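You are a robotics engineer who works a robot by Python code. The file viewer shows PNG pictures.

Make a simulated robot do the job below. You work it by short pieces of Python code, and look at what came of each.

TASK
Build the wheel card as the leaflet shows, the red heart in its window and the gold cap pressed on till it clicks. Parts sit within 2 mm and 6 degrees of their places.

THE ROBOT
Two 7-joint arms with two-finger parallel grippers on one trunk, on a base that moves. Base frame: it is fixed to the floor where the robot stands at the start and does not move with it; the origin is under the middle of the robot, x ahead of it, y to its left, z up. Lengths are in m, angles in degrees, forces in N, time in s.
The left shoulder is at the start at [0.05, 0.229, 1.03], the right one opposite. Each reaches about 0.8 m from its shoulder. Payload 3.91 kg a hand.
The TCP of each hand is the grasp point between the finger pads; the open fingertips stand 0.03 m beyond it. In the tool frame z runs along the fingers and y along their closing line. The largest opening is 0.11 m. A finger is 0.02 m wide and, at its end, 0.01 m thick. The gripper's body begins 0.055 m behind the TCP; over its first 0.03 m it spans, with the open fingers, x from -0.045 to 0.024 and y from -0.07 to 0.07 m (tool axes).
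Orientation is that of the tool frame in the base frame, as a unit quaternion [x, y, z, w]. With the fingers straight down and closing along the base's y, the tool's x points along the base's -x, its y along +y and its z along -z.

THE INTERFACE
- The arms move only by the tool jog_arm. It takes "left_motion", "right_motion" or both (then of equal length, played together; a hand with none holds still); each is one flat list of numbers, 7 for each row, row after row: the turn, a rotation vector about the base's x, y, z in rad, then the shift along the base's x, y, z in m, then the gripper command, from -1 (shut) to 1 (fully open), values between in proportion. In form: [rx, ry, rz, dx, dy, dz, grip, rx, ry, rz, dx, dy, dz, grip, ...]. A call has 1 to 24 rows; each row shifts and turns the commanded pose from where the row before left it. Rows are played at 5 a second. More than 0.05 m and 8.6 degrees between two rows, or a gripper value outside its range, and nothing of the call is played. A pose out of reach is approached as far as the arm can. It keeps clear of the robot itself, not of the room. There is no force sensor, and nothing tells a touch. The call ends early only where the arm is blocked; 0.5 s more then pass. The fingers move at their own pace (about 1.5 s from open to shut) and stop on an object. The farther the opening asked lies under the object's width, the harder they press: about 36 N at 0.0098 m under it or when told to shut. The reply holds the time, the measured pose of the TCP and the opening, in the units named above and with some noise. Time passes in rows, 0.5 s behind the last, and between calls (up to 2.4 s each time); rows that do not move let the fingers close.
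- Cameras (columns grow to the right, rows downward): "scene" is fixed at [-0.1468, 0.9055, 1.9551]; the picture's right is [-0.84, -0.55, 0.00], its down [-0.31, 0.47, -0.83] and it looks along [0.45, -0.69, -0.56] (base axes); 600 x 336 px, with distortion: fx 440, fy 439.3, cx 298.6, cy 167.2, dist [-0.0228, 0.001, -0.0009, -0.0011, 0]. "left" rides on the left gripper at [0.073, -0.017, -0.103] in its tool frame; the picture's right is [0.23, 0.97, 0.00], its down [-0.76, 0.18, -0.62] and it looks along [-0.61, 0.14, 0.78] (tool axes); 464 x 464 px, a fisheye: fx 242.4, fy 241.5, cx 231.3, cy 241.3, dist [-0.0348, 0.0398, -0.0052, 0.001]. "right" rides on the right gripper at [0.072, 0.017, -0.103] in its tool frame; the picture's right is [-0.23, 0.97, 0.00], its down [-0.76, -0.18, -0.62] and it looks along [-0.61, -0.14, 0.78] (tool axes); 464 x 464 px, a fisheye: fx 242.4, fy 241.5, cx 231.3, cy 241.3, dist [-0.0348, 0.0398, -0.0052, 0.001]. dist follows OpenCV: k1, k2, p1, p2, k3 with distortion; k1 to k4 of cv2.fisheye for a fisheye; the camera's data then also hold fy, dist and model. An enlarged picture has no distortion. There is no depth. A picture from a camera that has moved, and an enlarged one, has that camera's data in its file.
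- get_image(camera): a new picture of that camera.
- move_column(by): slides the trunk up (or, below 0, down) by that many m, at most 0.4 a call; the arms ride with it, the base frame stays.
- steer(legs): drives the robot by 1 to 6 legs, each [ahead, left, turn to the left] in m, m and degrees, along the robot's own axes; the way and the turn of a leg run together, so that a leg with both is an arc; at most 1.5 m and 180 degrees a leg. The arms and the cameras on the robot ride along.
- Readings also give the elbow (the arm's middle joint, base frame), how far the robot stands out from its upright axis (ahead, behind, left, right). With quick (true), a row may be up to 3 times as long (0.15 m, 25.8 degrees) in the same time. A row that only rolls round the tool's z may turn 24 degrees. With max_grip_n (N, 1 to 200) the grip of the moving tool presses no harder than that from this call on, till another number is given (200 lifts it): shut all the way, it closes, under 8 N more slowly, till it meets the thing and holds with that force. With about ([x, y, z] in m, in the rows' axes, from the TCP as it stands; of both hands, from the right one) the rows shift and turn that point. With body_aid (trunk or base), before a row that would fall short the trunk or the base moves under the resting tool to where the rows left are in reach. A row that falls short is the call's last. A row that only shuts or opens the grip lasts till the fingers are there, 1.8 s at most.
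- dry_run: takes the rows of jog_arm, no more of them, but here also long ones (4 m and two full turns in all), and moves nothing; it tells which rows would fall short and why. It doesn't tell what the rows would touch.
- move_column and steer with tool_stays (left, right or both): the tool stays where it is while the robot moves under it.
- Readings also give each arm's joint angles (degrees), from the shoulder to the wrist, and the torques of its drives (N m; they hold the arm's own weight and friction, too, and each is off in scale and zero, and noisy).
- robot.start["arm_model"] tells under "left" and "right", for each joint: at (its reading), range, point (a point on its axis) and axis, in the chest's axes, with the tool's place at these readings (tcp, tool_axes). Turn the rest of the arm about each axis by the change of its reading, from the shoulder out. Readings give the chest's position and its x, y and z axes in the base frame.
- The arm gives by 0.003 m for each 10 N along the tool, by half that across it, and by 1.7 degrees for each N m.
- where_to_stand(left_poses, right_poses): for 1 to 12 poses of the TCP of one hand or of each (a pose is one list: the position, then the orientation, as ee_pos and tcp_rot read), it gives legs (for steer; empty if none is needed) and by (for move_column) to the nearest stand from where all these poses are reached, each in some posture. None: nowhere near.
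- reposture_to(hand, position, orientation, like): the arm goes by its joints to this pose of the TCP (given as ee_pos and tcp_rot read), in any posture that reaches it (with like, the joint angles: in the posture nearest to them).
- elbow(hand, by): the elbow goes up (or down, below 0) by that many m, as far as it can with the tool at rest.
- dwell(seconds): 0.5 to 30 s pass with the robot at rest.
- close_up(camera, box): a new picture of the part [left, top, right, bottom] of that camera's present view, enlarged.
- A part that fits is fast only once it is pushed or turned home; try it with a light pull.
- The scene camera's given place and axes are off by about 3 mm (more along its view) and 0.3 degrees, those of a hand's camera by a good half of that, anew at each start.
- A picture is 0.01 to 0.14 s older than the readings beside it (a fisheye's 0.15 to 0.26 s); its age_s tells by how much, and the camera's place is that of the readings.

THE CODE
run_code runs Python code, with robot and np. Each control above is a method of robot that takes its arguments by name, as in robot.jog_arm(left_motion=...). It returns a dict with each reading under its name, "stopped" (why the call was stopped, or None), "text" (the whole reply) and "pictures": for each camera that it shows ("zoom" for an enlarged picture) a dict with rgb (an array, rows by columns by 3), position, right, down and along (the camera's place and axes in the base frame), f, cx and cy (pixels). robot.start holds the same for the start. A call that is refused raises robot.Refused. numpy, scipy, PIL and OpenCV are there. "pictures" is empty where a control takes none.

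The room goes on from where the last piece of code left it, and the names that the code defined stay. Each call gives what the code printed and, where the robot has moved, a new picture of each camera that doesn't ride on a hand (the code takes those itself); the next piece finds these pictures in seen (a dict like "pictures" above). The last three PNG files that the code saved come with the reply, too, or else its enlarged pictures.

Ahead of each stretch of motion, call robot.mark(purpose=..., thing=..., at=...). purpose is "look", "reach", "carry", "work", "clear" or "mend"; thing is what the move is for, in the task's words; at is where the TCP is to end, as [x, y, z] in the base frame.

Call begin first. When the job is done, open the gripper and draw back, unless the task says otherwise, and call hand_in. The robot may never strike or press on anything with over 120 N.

Request:
begin()

```text
The code runs in /workdir/runs/start0.
time: 0.0
left_ee_pos: [0.503, 0.079, 1.1652]
left_tcp_rot: [0.0, 1.0, 0.0, 0.0]
left_opening: 0.1101
left_joint angles: [127.6, 7.7, -95.0, 46.5, -61.6, 115.2, -136.4]
left_joint torques: [12.84, 0.07, 3.0, -2.25, 0.21, 0.07, 0.16]
left_elbow: [0.2953, 0.2526, 1.2175]
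right_ee_pos: [0.3164, -0.271, 1.0742]
right_tcp_rot: [0.0, 1.0, -0.001, -0.001]
right_opening: 0.11
right_joint angles: [-5.9, 128.9, 36.4, 115.9, -43.3, 93.7, -137.5]
right_joint torques: [5.92, 5.48, 4.07, -4.1, 0.02, -0.02, -0.02]
right_elbow: [0.0871, -0.4643, 1.2325]
trunk travel left (down, up): [-0.25, 0.253]
robot x, y, heading: [-0.0021, 0.0003, -0.2]
stands out: [0.551, 0.295, 0.316, 0.537]
chest position: [-0.0008, -0.0007, 1.03]
chest axes: [[1.0, 0.0, 0.0], [0.0, 1.0, 0.0], [0.0, 0.0, 1.0]]
at 0 s; pictures: scene
```

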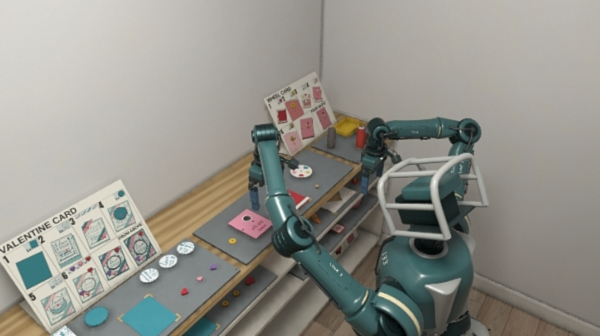

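```python
from PIL import Image
import json
print({k:v for k,v in robot.start.items() if k not in('pictures','text')})
def save(p,name):
    Image.fromarray(p['rgb']).save(name)
z=robot.close_up(camera='scene',box=[255,60,355,165])
print(z['text'])
p=z['pictures']['zoom']; print({k:v for k,v in p.items() if k!='rgb'},p['rgb'].shape)
save(p,'leaf.png')
L=robot.get_image(camera='left'); R=robot.get_image(camera='right')
print(L['text'])
print({k:v for k,v in L['pictures']['left'].items() if k!='rgb'})
save(L['pictures']['left'],'l.png'); save(R['pictures']['right'],'r.png')
```

```text
{'stopped': None, 'time': 0.0, 'left_ee_pos': [0.503, 0.079, 1.1652], 'left_tcp_rot': [0.0, 1.0, 0.0, 0.0], 'left_opening': 0.1101, 'left_joint angles': [127.6, 7.7, -95.0, 46.5, -61.6, 115.2, -136.4], 'left_joint torques': [12.84, 0.07, 3.0, -2.25, 0.21, 0.07, 0.16], 'left_elbow': [0.2953, 0.2526, 1.2175], 'right_ee_pos': [0.3164, -0.271, 1.0742], 'right_tcp_rot': [0.0, 1.0, -0.001, -0.001], 'right_opening': 0.11, 'right_joint angles': [-5.9, 128.9, 36.4, 115.9, -43.3, 93.7, -137.5], 'right_joint torques': [5.92, 5.48, 4.07, -4.1, 0.02, -0.02, -0.02], 'right_elbow': [0.0871, -0.4643, 1.2325], 'trunk travel left (down, up)': [-0.25, 0.253], 'robot x, y, heading': [-0.0021, 0.0003, -0.2], 'stands out': [0.551, 0.295, 0.316, 0.537], 'chest position': [-0.0008, -0.0007, 1.03], 'chest axes': [[1.0, 0.0, 0.0], [0.0, 1.0, 0.0], [0.0, 0.0, 1.0]], 'arm_model': {'left': {'at': [127.64, 7.72, -95.02, 46.48, -61.64, 115.16, -136.43], 'range': [[-66.0, 170.0], [-23.0, 147.0], [-147.0, 147.0], [2.0, 144.0], [-164.0, 164.0], [-115.0, 115.0], [-172.0, 172.0]], 'point': [[0.05, 0.1646, 0.0], [0.05, 0.229, 0.0], [0.123, 0.2415, 0.0563], [0.2964, 0.2509, 0.1878], [0.3686, 0.2066, 0.2373], [0.5024, 0.0795, 0.3242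], [0.5024, 0.0795, 0.2692]], 'axis': [[0.0, -1.0, 0.0], [-0.6107, 0.0, 0.7919], [-0.7847, -0.1344, -0.6052], [0.599, 0.0867, -0.796], [-0.6559, 0.6233, -0.4258], [0.6887, 0.7251, 0.0004], [-0.0008, 0.0001, 1.0]], 'slides': [False, False, False, False, False, False, False], 'tcp': [0.5026, 0.0795, 0.1342], 'tool_axes': [[-1.0, -0.0008, -0.0008], [-0.0008, 1.0, -0.0001], [0.0008, -0.0001, -1.0]]}, 'right': {'at': [-5.93, 128.94, 36.37, 115.86, -43.28, 93.74, -137.47], 'range': [[-66.0, 170.0], [-23.0, 147.0], [-147.0, 147.0], [2.0, 144.0], [-164.0, 164.0], [-115.0, 115.0], [-172.0, 172.0]], 'point': [[0.05, -0.1646, 0.0], [0.05, -0.229, 0.0], [0.056, -0.3013, 0.0581], [0.0871, -0.4627, 0.2013], [0.1663, -0.4087, 0.2221], [0.3162, -0.271, 0.2354], [0.3162, -0.271, 0.1804]], 'axis': [[0.0, -1.0, 0.0], [-0.9946, 0.0, 0.1033], [0.0649, -0.7778, 0.6251], [-0.5251, 0.506, 0.6842], [0.7352, 0.6746, 0.0653], [-0.6761, 0.7368, 0.0002], [-0.0001, 0.0002, -1.0]], 'slides': [False, False, False, False, False, False, False], 'tcp': [0.3162, -0.271, 0.0454], 'tool_axes': [[-1.0, -0.0001, 0.0001], [-0.0001, 1.0, 0.0002], [-0.0001, 0.0002, -1.0]]}}}
3.15 times; it has an f, cx and cy of its own
{'position': array([-0.1468,  0.9055,  1.9551]), 'right': array([-0.8377, -0.5462,  0.    ]), 'down': array([-0.3058,  0.469 , -0.8286]), 'along': array([ 0.4525, -0.6941, -0.5599]), 'f': 1386.2, 'cx': 279.5, 'cy': 338.6, 'age_s': 0.058} (332, 600, 3)
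taken
{'position': array([0.4313, 0.0634, 1.2678]), 'right': array([-0.2274,  0.9738, -0.    ]), 'down': array([0.7607, 0.1777, 0.6243]), 'along': array([ 0.6079,  0.142 , -0.7812]), 'f': 242.4, 'cx': 231.3, 'cy': 241.3, 'fy': 241.5, 'dist': array([-0.0348,  0.0398, -0.0052,  0.001 ]), 'model': 'fisheye', 'age_s': 0.211}
at 0 s; pictures: leaf.png, l.png, r.png
```

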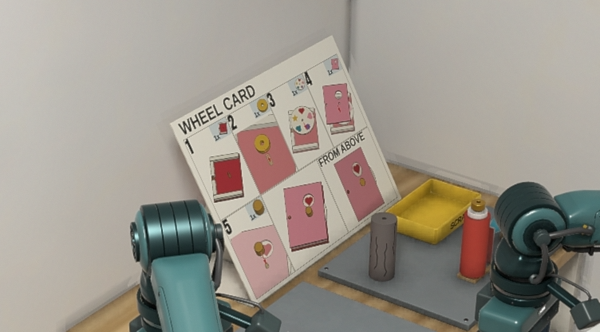

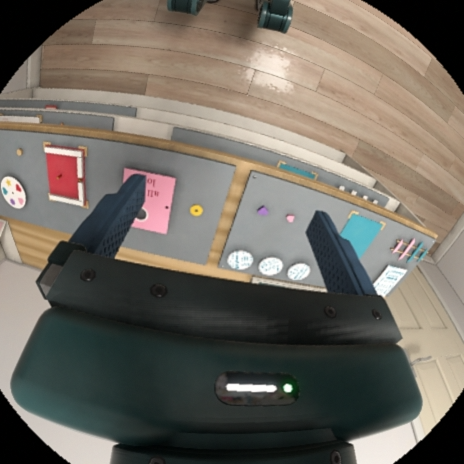

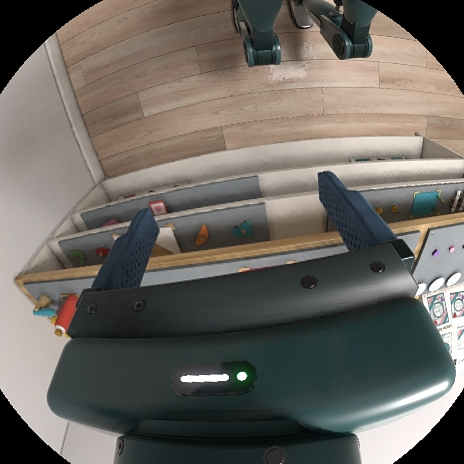

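```python
def zoom(cam,box,name=None):
    z=robot.close_up(camera=cam,box=box)
    p=z['pictures']['zoom']
    if name: save(p,name)
    return p
def up(p,name,s=2,box=None):
    im=Image.fromarray(p['rgb'])
    if box: im=im.crop(box)
    im=im.resize((int(im.width*s),int(im.height*s)),Image.LANCZOS); im.save(name)
p=zoom('scene',[262,88,312,134]); up(p,'a.png',2.5); print(p['rgb'].shape)
p=zoom('scene',[290,70,340,122]); up(p,'b.png',2.5)
p=zoom('scene',[275,105,338,160]); up(p,'c.png',2.5)
```

```text
(332, 600, 3)
at 0 s; pictures: a.png, b.png, c.png
```

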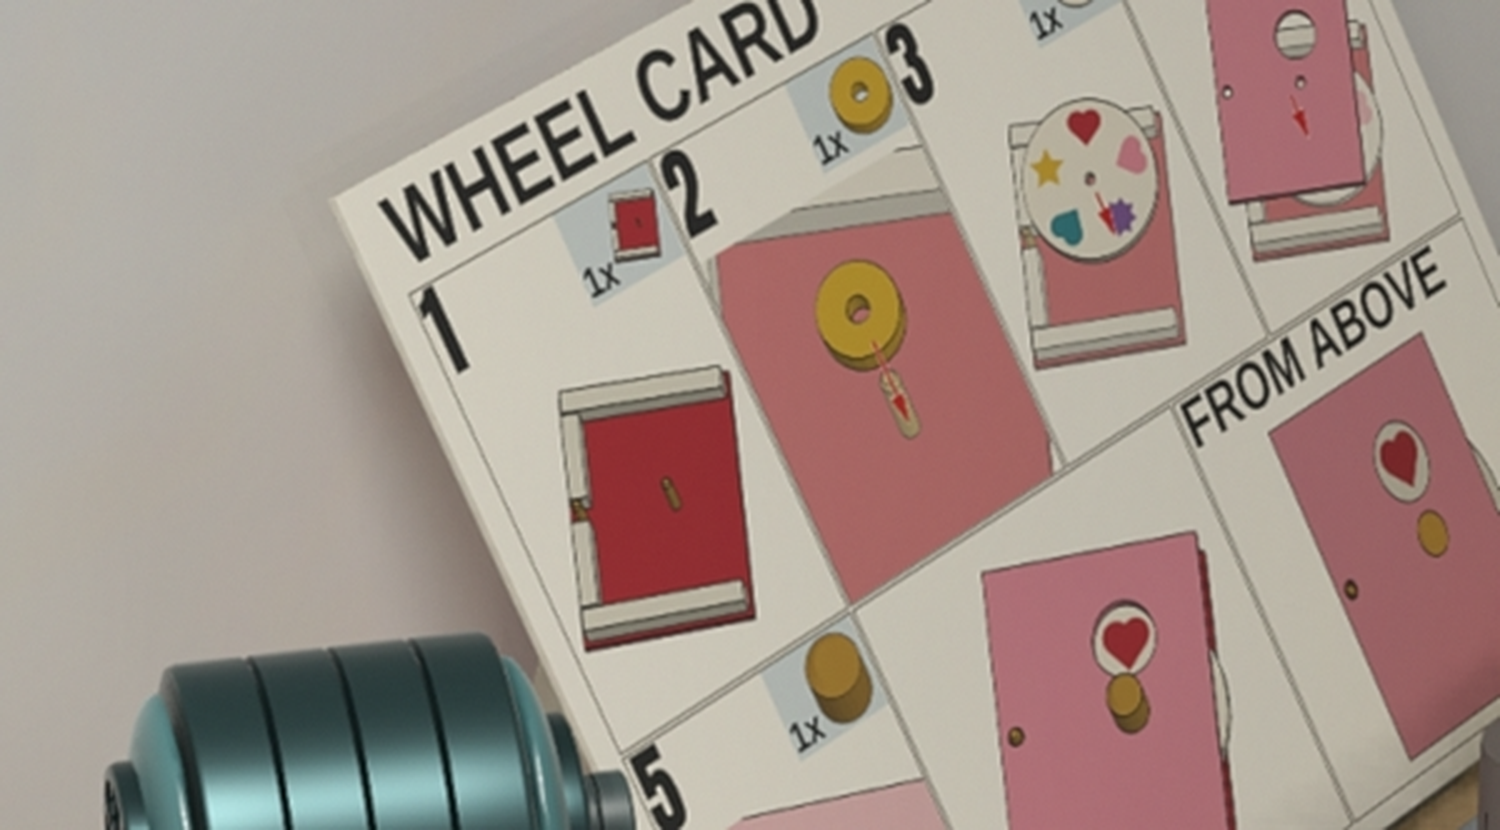

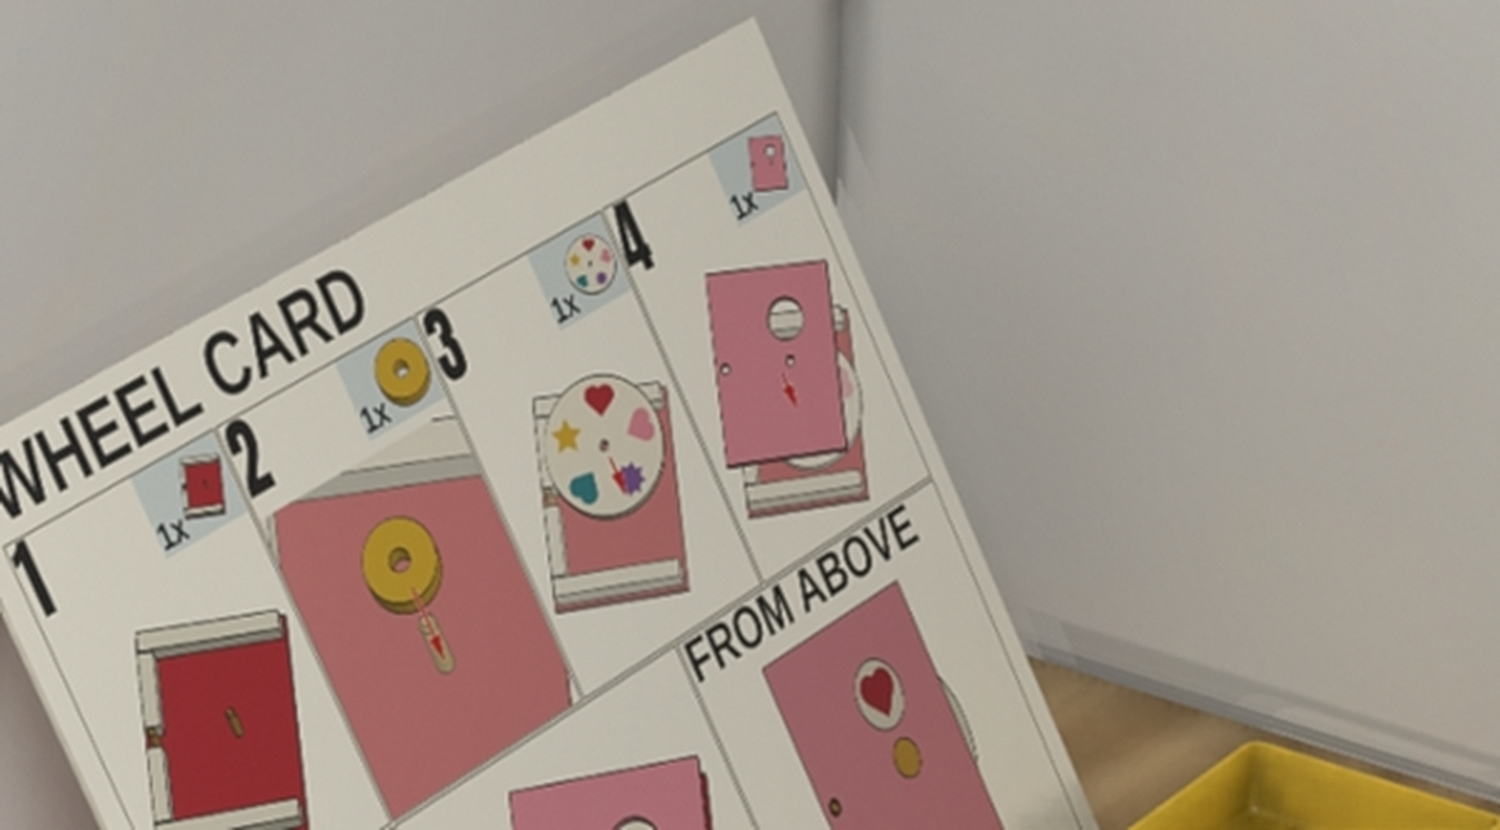

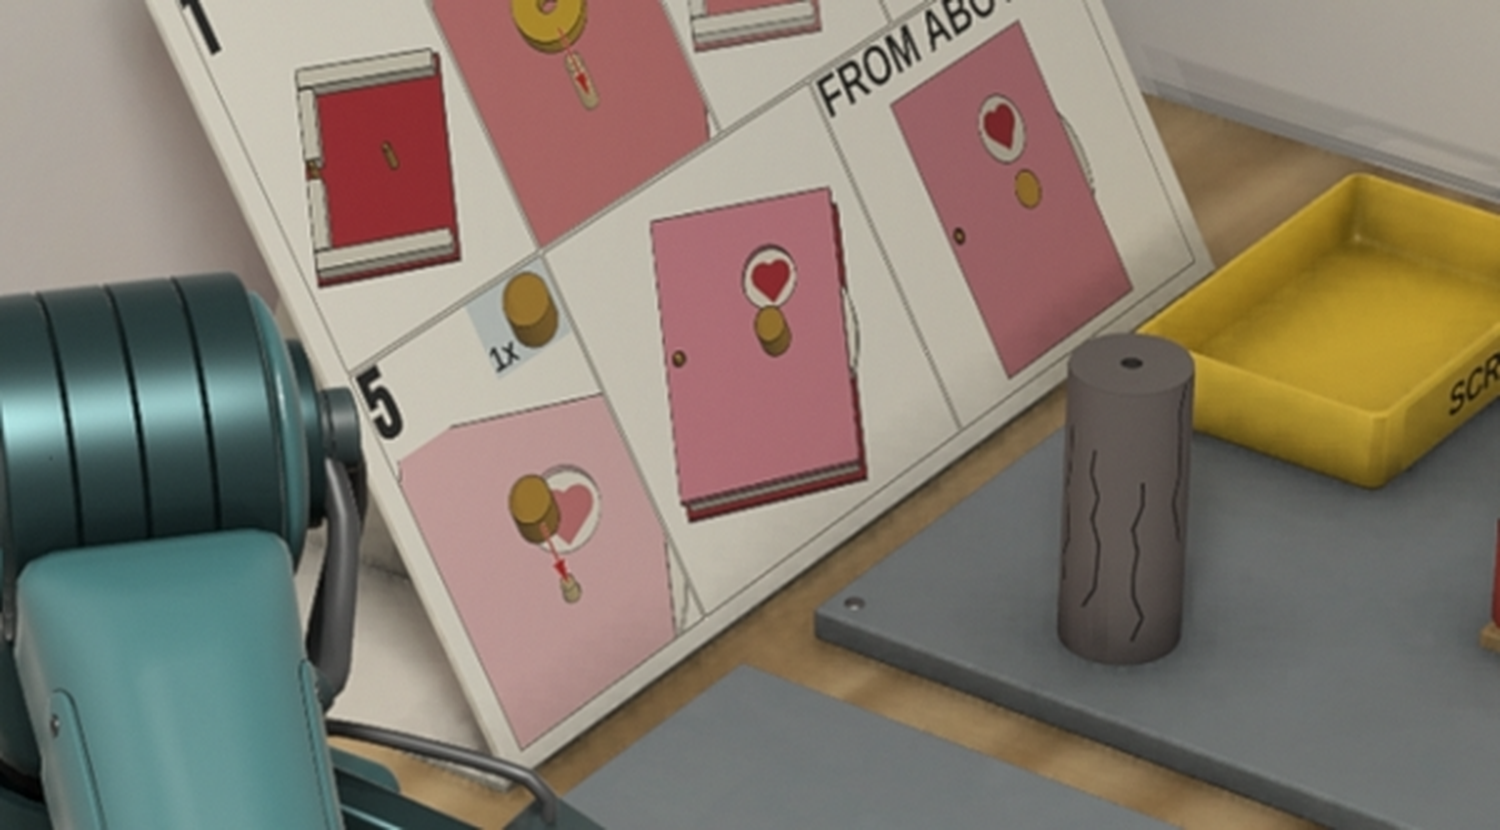

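```python
p=zoom('scene',[205,190,305,255]); up(p,'a.png',2.5); 
p=zoom('scene',[265,155,345,215]); up(p,'b.png',2.5)
p=zoom('left',[0,130,220,250]); up(p,'c.png',3);print({k:v for k,v in p.items() if k!='rgb'},p['rgb'].shape)
```

```text
{'position': array([0.4313, 0.0634, 1.2678]), 'right': array([-0.2274,  0.9738, -0.    ]), 'down': array([0.7607, 0.1777, 0.6243]), 'along': array([ 0.6079,  0.142 , -0.7812]), 'f': 301.4, 'cx': 477.8, 'cy': 339.1, 'age_s': 0.211} (464, 464, 3)
at 0 s; pictures: a.png, b.png, c.png
```

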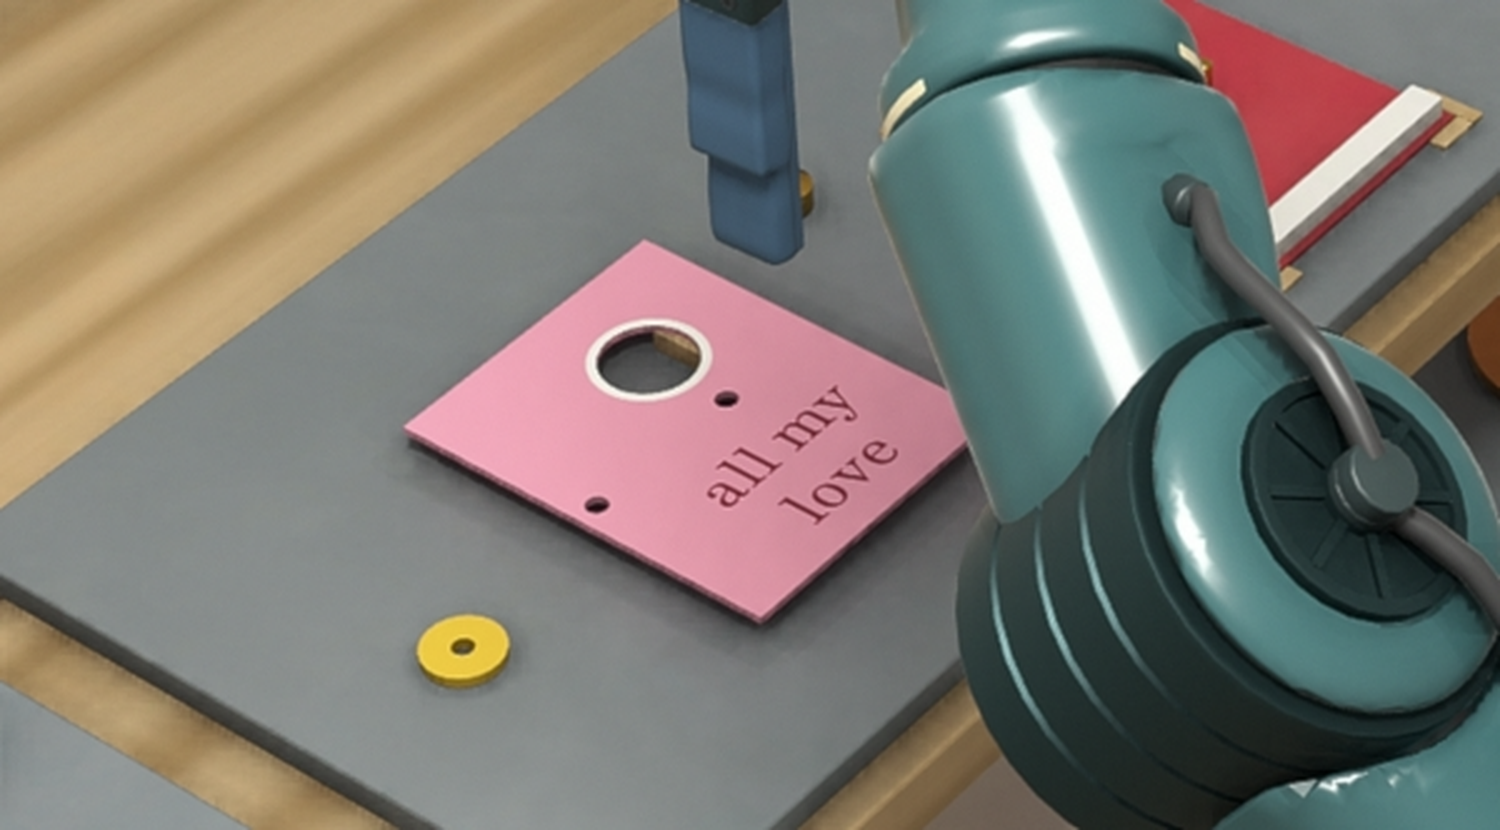

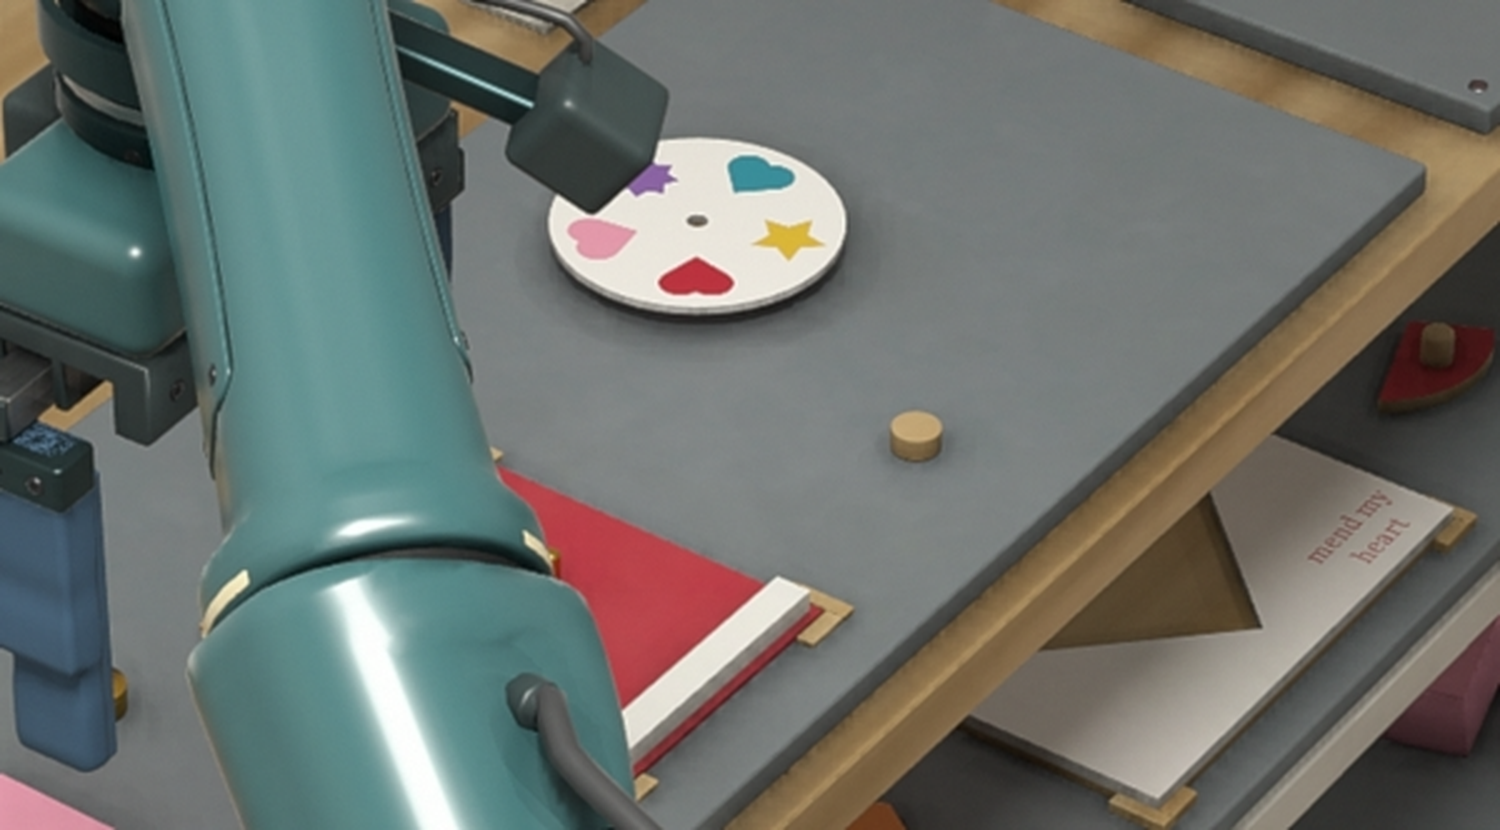

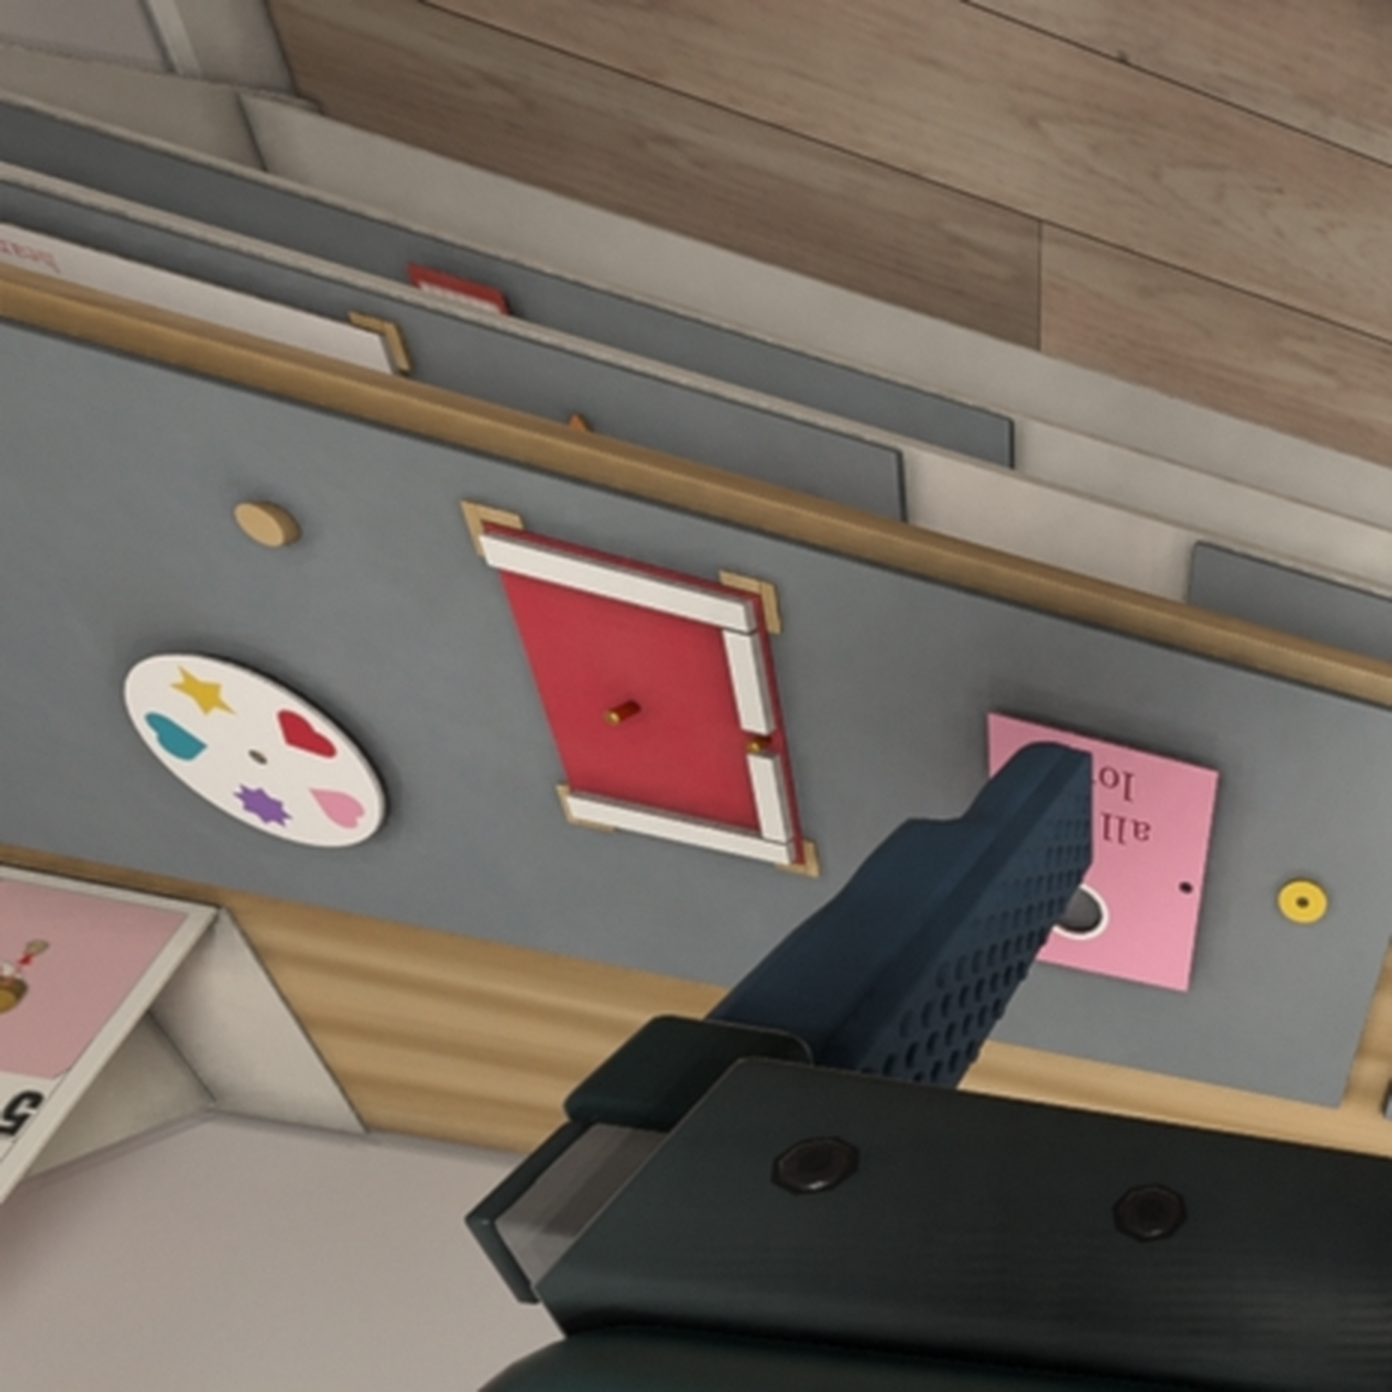

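```python
import cv2
from scipy.spatial.transform import Rotation as Rot
def ray(p,u,v):
    if p.get('model')=='fisheye':
        K=np.array([[p['f'],0,p['cx']],[0,p['fy'],p['cy']],[0,0,1]])
        xy=cv2.fisheye.undistortPoints(np.array([[[u,v]]],float),K,np.array(p['dist'],float))[0,0]
    elif 'dist' in p:
        K=np.array([[p['f'],0,p['cx']],[0,p['fy'],p['cy']],[0,0,1]])
        xy=cv2.undistortPoints(np.array([[[u,v]]],float),K,np.array(p['dist'],float))[0,0]
    else: xy=((u-p['cx'])/p['f'],(v-p['cy'])/p['f'])
    d=p['along']+xy[0]*p['right']+xy[1]*p['down']
    return np.array(p['position']),d/np.linalg.norm(d)
def hit(p,u,v,z):
    o,d=ray(p,u,v); return o+d*(z-o[2])/d[2]
def tri(rays):
    A=np.zeros((3,3));b=np.zeros(3)
    for o,d in rays:
        M=np.eye(3)-np.outer(d,d);A+=M;b+=M@o
    X=np.linalg.solve(A,b)
    return X,[np.linalg.norm(np.cross(X-o,d)) for o,d in rays]
def proj(p,X):
    d=np.asarray(X,float)-p['position']; c=np.stack([d@p['right'],d@p['down'],d@p['along']],-1)
    if p.get('model')=='fisheye':
        r=np.hypot(c[...,0],c[...,1]);th=np.arctan2(r,c[...,2]);k=p['dist']
        td=th*(1+k[0]*th**2+k[1]*th**4+k[2]*th**6+k[3]*th**8)
        return np.stack([p['cx']+p['f']*td*c[...,0]/r,p['cy']+p['fy']*td*c[...,1]/r],-1)
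    return np.stack([p['cx']+p['f']*c[...,0]/c[...,2],p['cy']+p['f']*c[...,1]/c[...,2]],-1)
np.set_printoptions(precision=4,suppress=True)
sA=zoom('scene',[205,190,305,255]); sB=zoom('scene',[265,155,345,215]); lA=zoom('left',[0,130,220,250])
def rs(p,u,v,s): return ray(p,(u+.5)/s-.5,(v+.5)/s-.5)
print('washer',tri([rs(sA,463,646,2.5),rs(lA,1302,902,3)]))
print('coverhole2',tri([rs(sA,596,505,2.5),rs(lA,1186,887,3)]))
print('cover c near-left',tri([rs(sA,763,617,2.5),rs(lA,1218,771,3)]))
print('cover c far-left',tri([rs(sA,404,429,2.5),rs(lA,1187,991,3)]))
print('wheel',tri([rs(sB,697,220,2.5),rs(lA,258,757,3)]))
print('puck',tri([rs(sB,916,427,2.5),rs(lA,261,526,3)]))
print('rail',tri([rs(sB,810,590,2.5),rs(lA,479,534,3)]))
print('mat corner',tri([rs(sA,-2,513,2.5),rs(lA,1340,1106,3)]))
p=zoom('left',[35,135,100,215]); up(p,'a.png',2.5); lB=p
p=zoom('left',[110,160,215,240]); up(p,'b.png',2.5); lC=p
p=zoom('left',[0,165,40,220]); up(p,'c.png',2.5); lD=p
```

```text
washer (array([0.7003, 0.0514, 0.8371]), [np.float64(0.0023154768170470298), np.float64(0.002315476817046772)])
coverhole2 (array([ 0.701 , -0.0103,  0.8438]), [np.float64(0.002257946073054912), np.float64(0.0022579460730546906)])
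cover c near-left (array([0.6314, 0.0005, 0.8432]), [np.float64(0.002437982033953392), np.float64(0.002437982033953253)])
cover c far-left (array([ 0.7699, -0.005 ,  0.8449]), [np.float64(0.0027040053861001057), np.float64(0.0027040053861001373)])
wheel (array([ 0.7963, -0.564 ,  0.7543]), [np.float64(0.00042861183064081993), np.float64(0.00042861183064087755)])
puck (array([ 0.6303, -0.4333,  0.8115]), [np.float64(0.0005577627557574322), np.float64(0.0005577627557576441)])
rail (array([ 0.6053, -0.3276,  0.8257]), [np.float64(0.0015995295666957926), np.float64(0.0015995295666958293)])
mat corner (array([0.8337, 0.0964, 0.8552]), [np.float64(0.0010114062484739327), np.float64(0.001011406248474207)])
at 0 s; pictures: a.png, b.png, c.png
```

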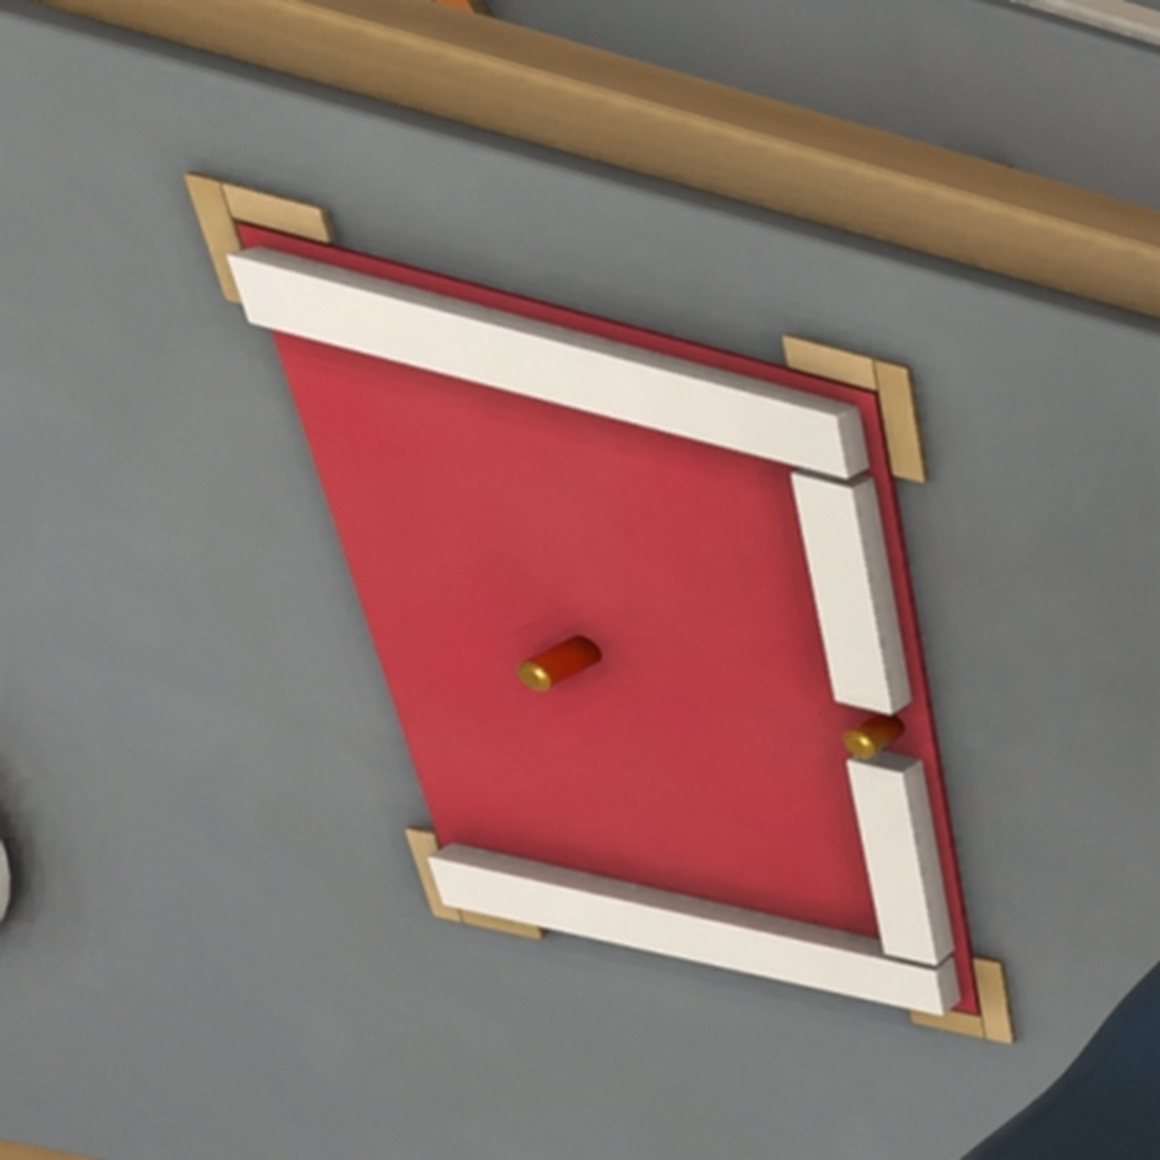

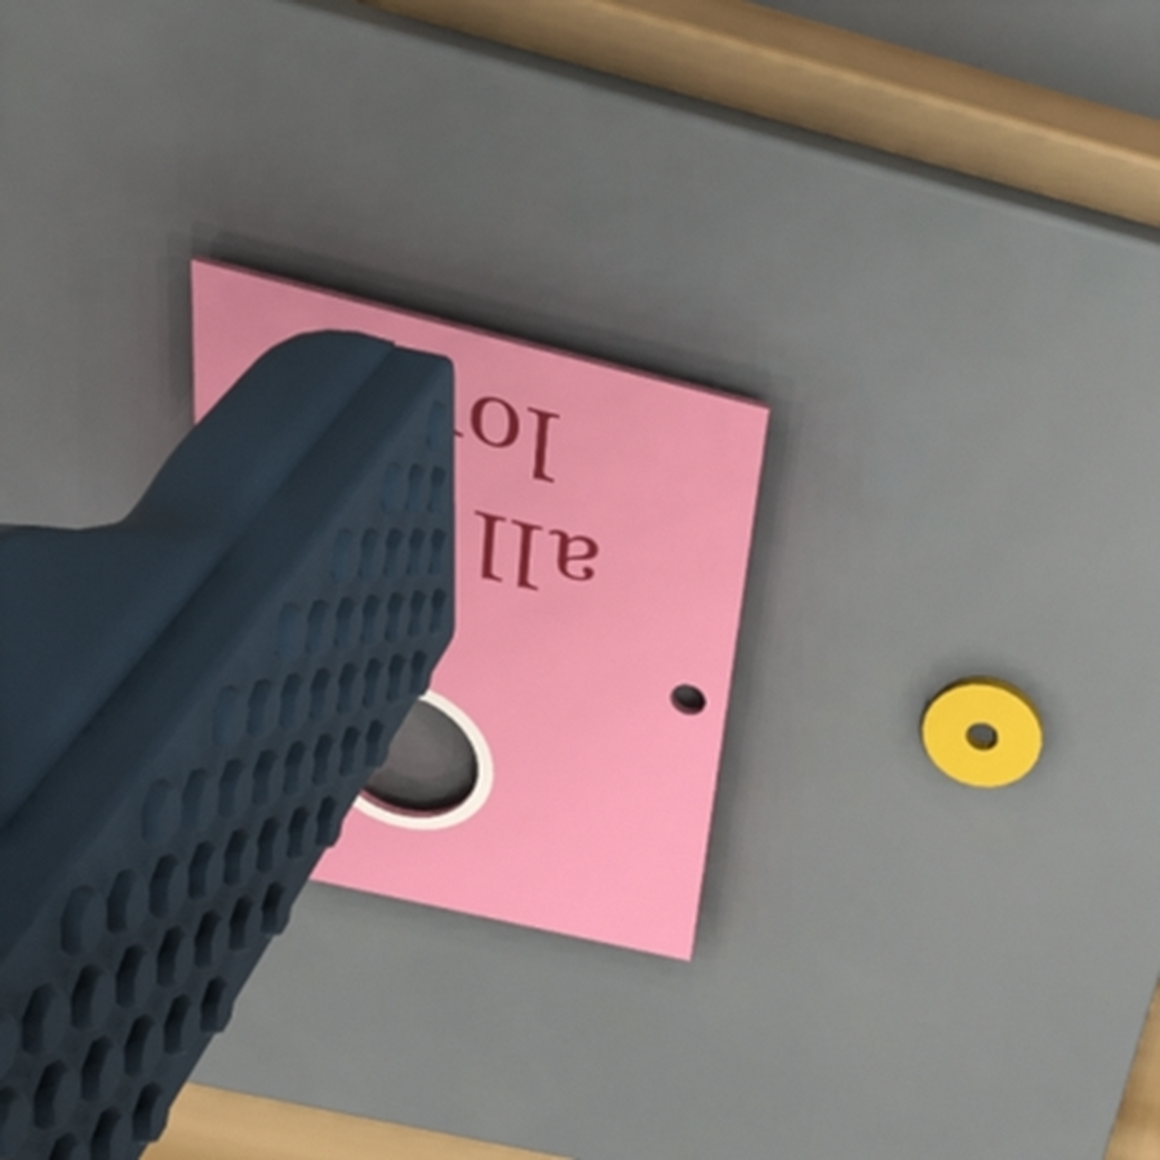

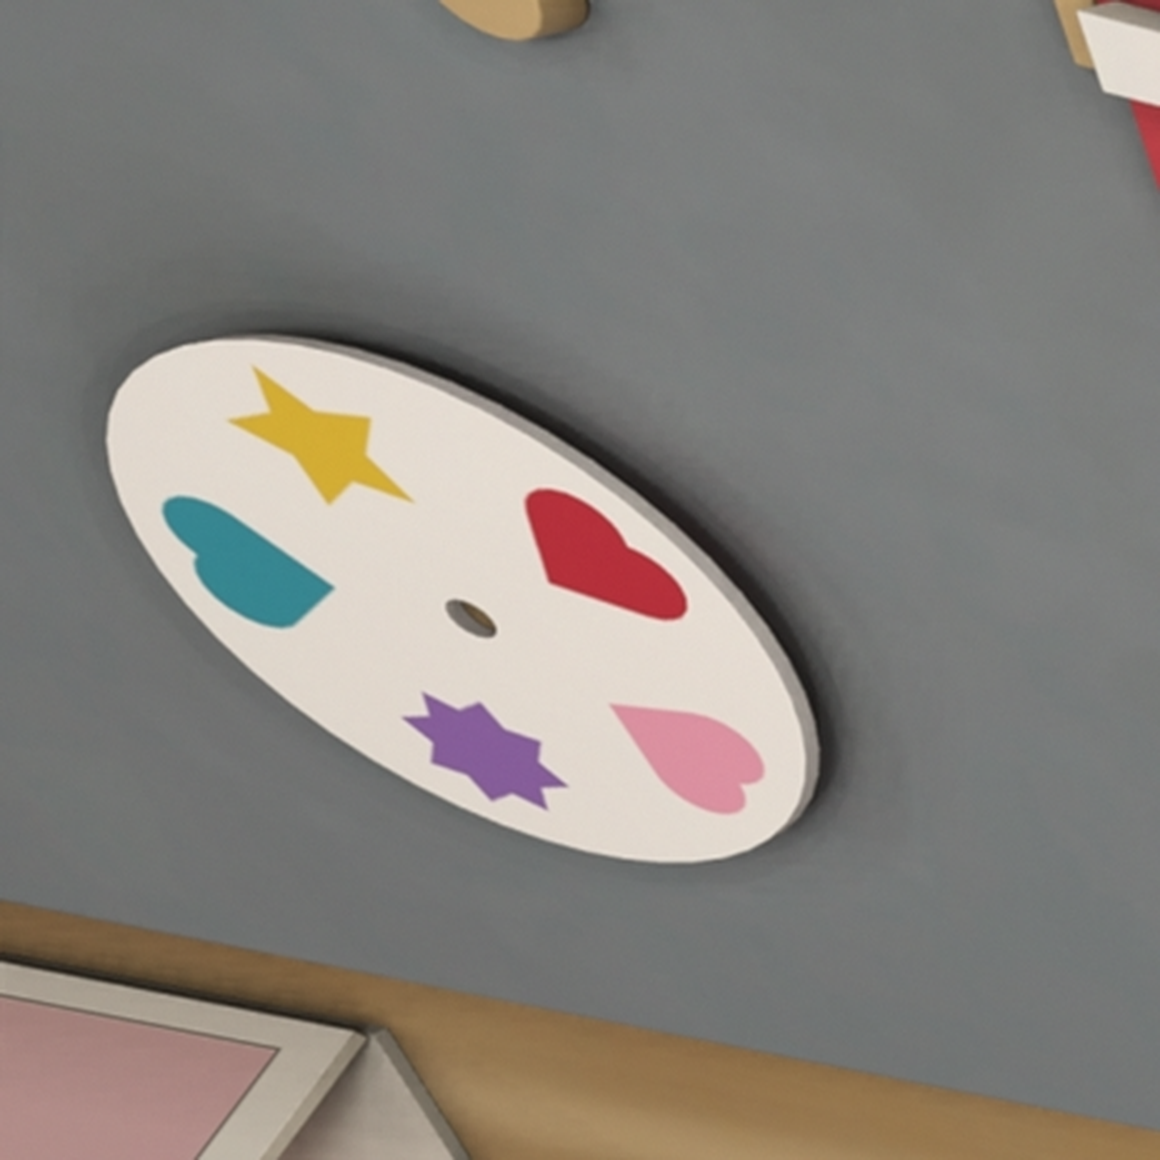

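```python
def plan(p,z,x0,x1,y0,y1,res=0.0005):
    # picture: up=+x, left=+y
    xs=np.arange(x1,x0,-res); ys=np.arange(y1,y0,-res)
    X,Y=np.meshgrid(xs,ys,indexing='ij')
    uv=proj(p,np.stack([X,Y,np.full_like(X,z)],-1)).astype(np.float32)
    return cv2.remap(p['rgb'],uv[...,0],uv[...,1],cv2.INTER_CUBIC)
def grid(im,x1,y1,res,step=0.05):
    im=np.ascontiguousarray(im).copy();h,w=im.shape[:2]
    x=np.floor(x1/step)*step
    while (x1-x)/res<h:
        r=int(round((x1-x)/res));cv2.line(im,(0,r),(12,r),(0,255,0),1);cv2.putText(im,'%.3f'%x,(14,r+4),0,0.4,(0,255,0),1);x-=step
    y=np.floor(y1/step)*step
    while (y1-y)/res<w:
        c=int(round((y1-y)/res));cv2.line(im,(c,0),(c,12),(0,255,0),1);cv2.putText(im,'%.3f'%y,(c-18,24),0,0.4,(0,255,0),1);y-=step
    return im
sC=zoom('scene',[190,150,350,270])
a=grid(plan(sC,0.835,0.5,0.9,-0.6,0.15),0.9,0.15,0.0005)
b=grid(plan(lA,0.835,0.5,0.9,-0.6,0.15),0.9,0.15,0.0005)
Image.fromarray(a).save('a.png');Image.fromarray(b).save('b.png')
p=zoom('scene',[240,200,270,220]); up(p,'c.png',2)
```

```text
at 0 s; pictures: a.png, b.png, c.png
```

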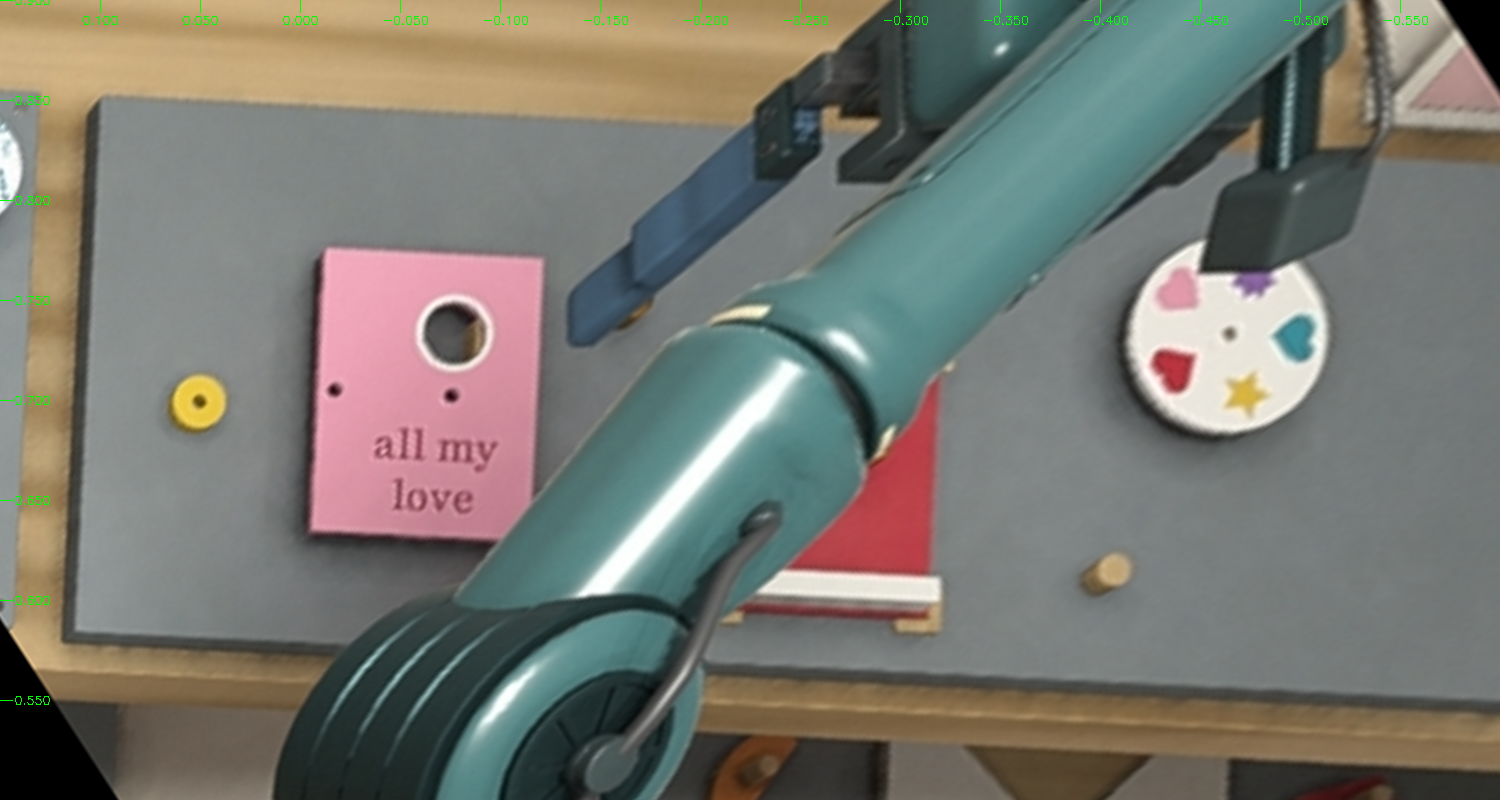

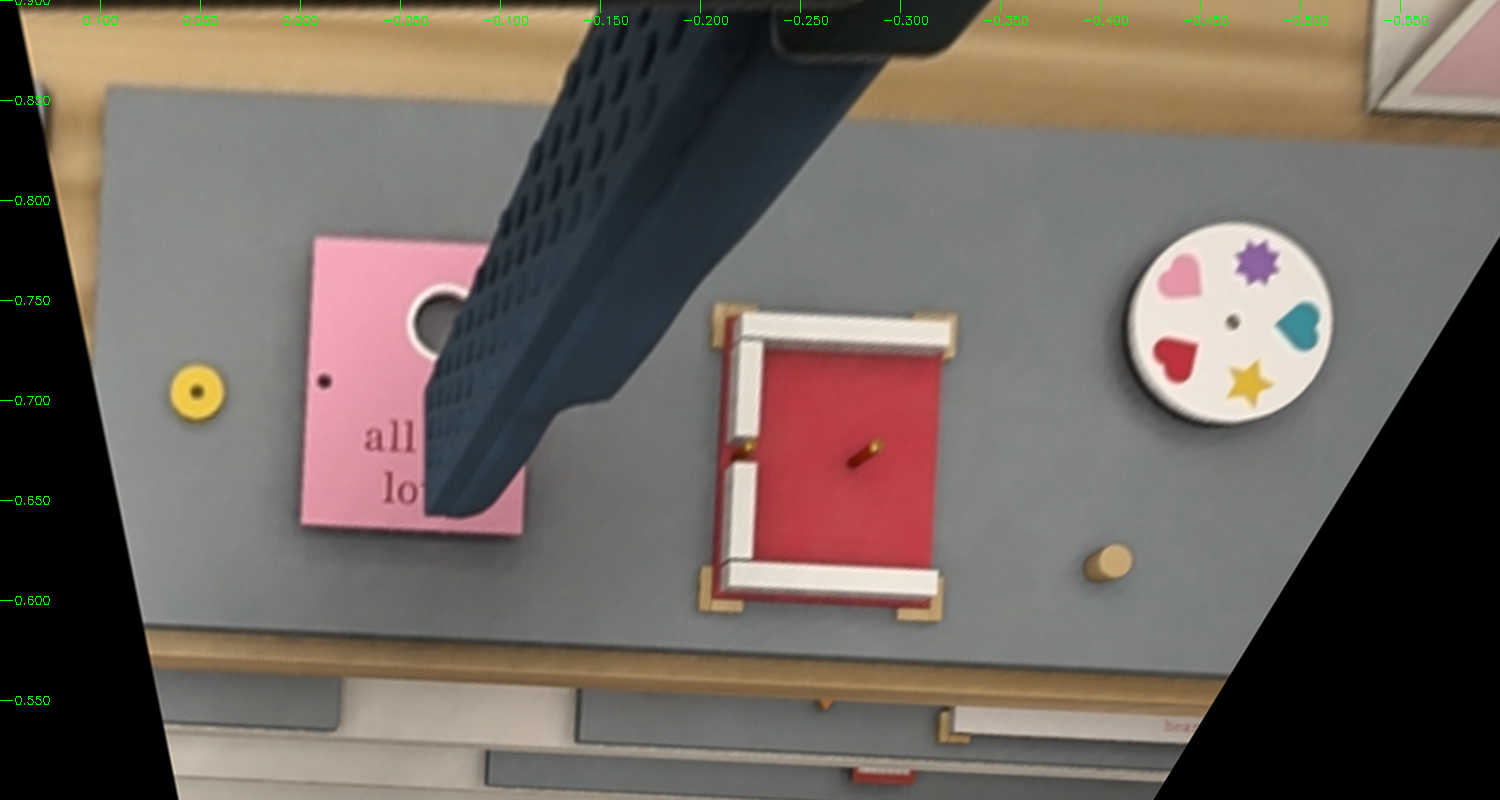

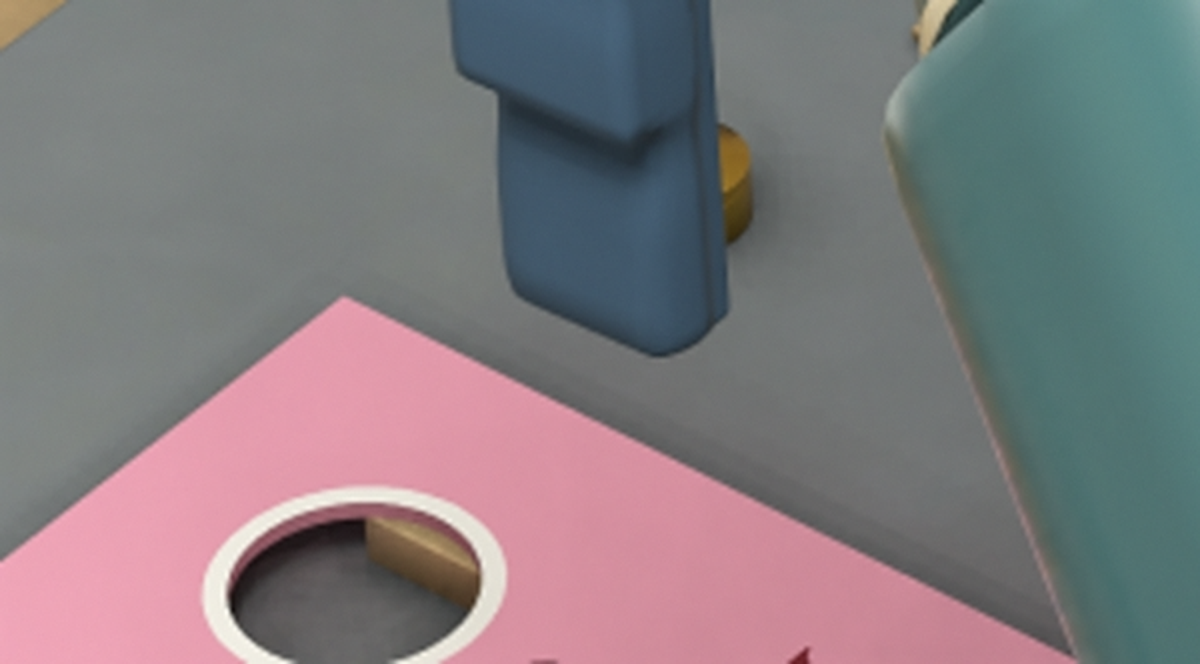

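```python
S=robot.get_image(camera='scene'); s0=S['pictures']['scene']
print({k:v for k,v in S.items() if k not in('pictures',)})
for uv in [(480,283),(590,328)]: print('wall',hit(s0,*uv,0.0))
for i in range(4):
    g=robot.get_image(camera='left')['pictures']['left']; print(g['position'],g['along'])
def Rz(d): return Rot.from_euler('z',d,degrees=True)
R0=Rot.from_quat([0,1,0,0])
def pose(p,yaw): return list(map(float,p))+list(map(float,(Rz(yaw)*R0).as_quat()))
w=robot.where_to_stand(left_poses=[pose([0.70,0.05,0.86],0),pose([0.668,-0.275,0.86],-2),pose([0.668,-0.275,0.95],-2),pose([0.70,-0.06,0.87],-2)],
   right_poses=[pose([0.735,-0.46,0.87],77),pose([0.668,-0.275,0.87],-47),pose([0.745,-0.16,0.87],0),pose([0.668,-0.275,0.95],0)])
print(w['text'])
p=zoom('right',[200,0,400,100]); up(p,'a.png',2)
p=zoom('scene',[330,150,520,336]); up(p,'b.png',2)
```

```text
{'stopped': None, 'text': 'taken', 'taken': ''}
wall [-0.0884 -1.0907  0.    ]
wall [-0.654  -1.0921  0.    ]
[0.4313 0.0634 1.2678] [ 0.6079  0.142  -0.7812]
[0.4313 0.0634 1.2678] [ 0.6079  0.142  -0.7812]
[0.4313 0.0634 1.2678] [ 0.6079  0.142  -0.7812]
[0.4313 0.0634 1.2678] [ 0.6079  0.142  -0.7812]
legs: [[0.225, -0.225, 0.0]]
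by: 0.0
at 0 s; pictures: scene, a.png, b.png
```

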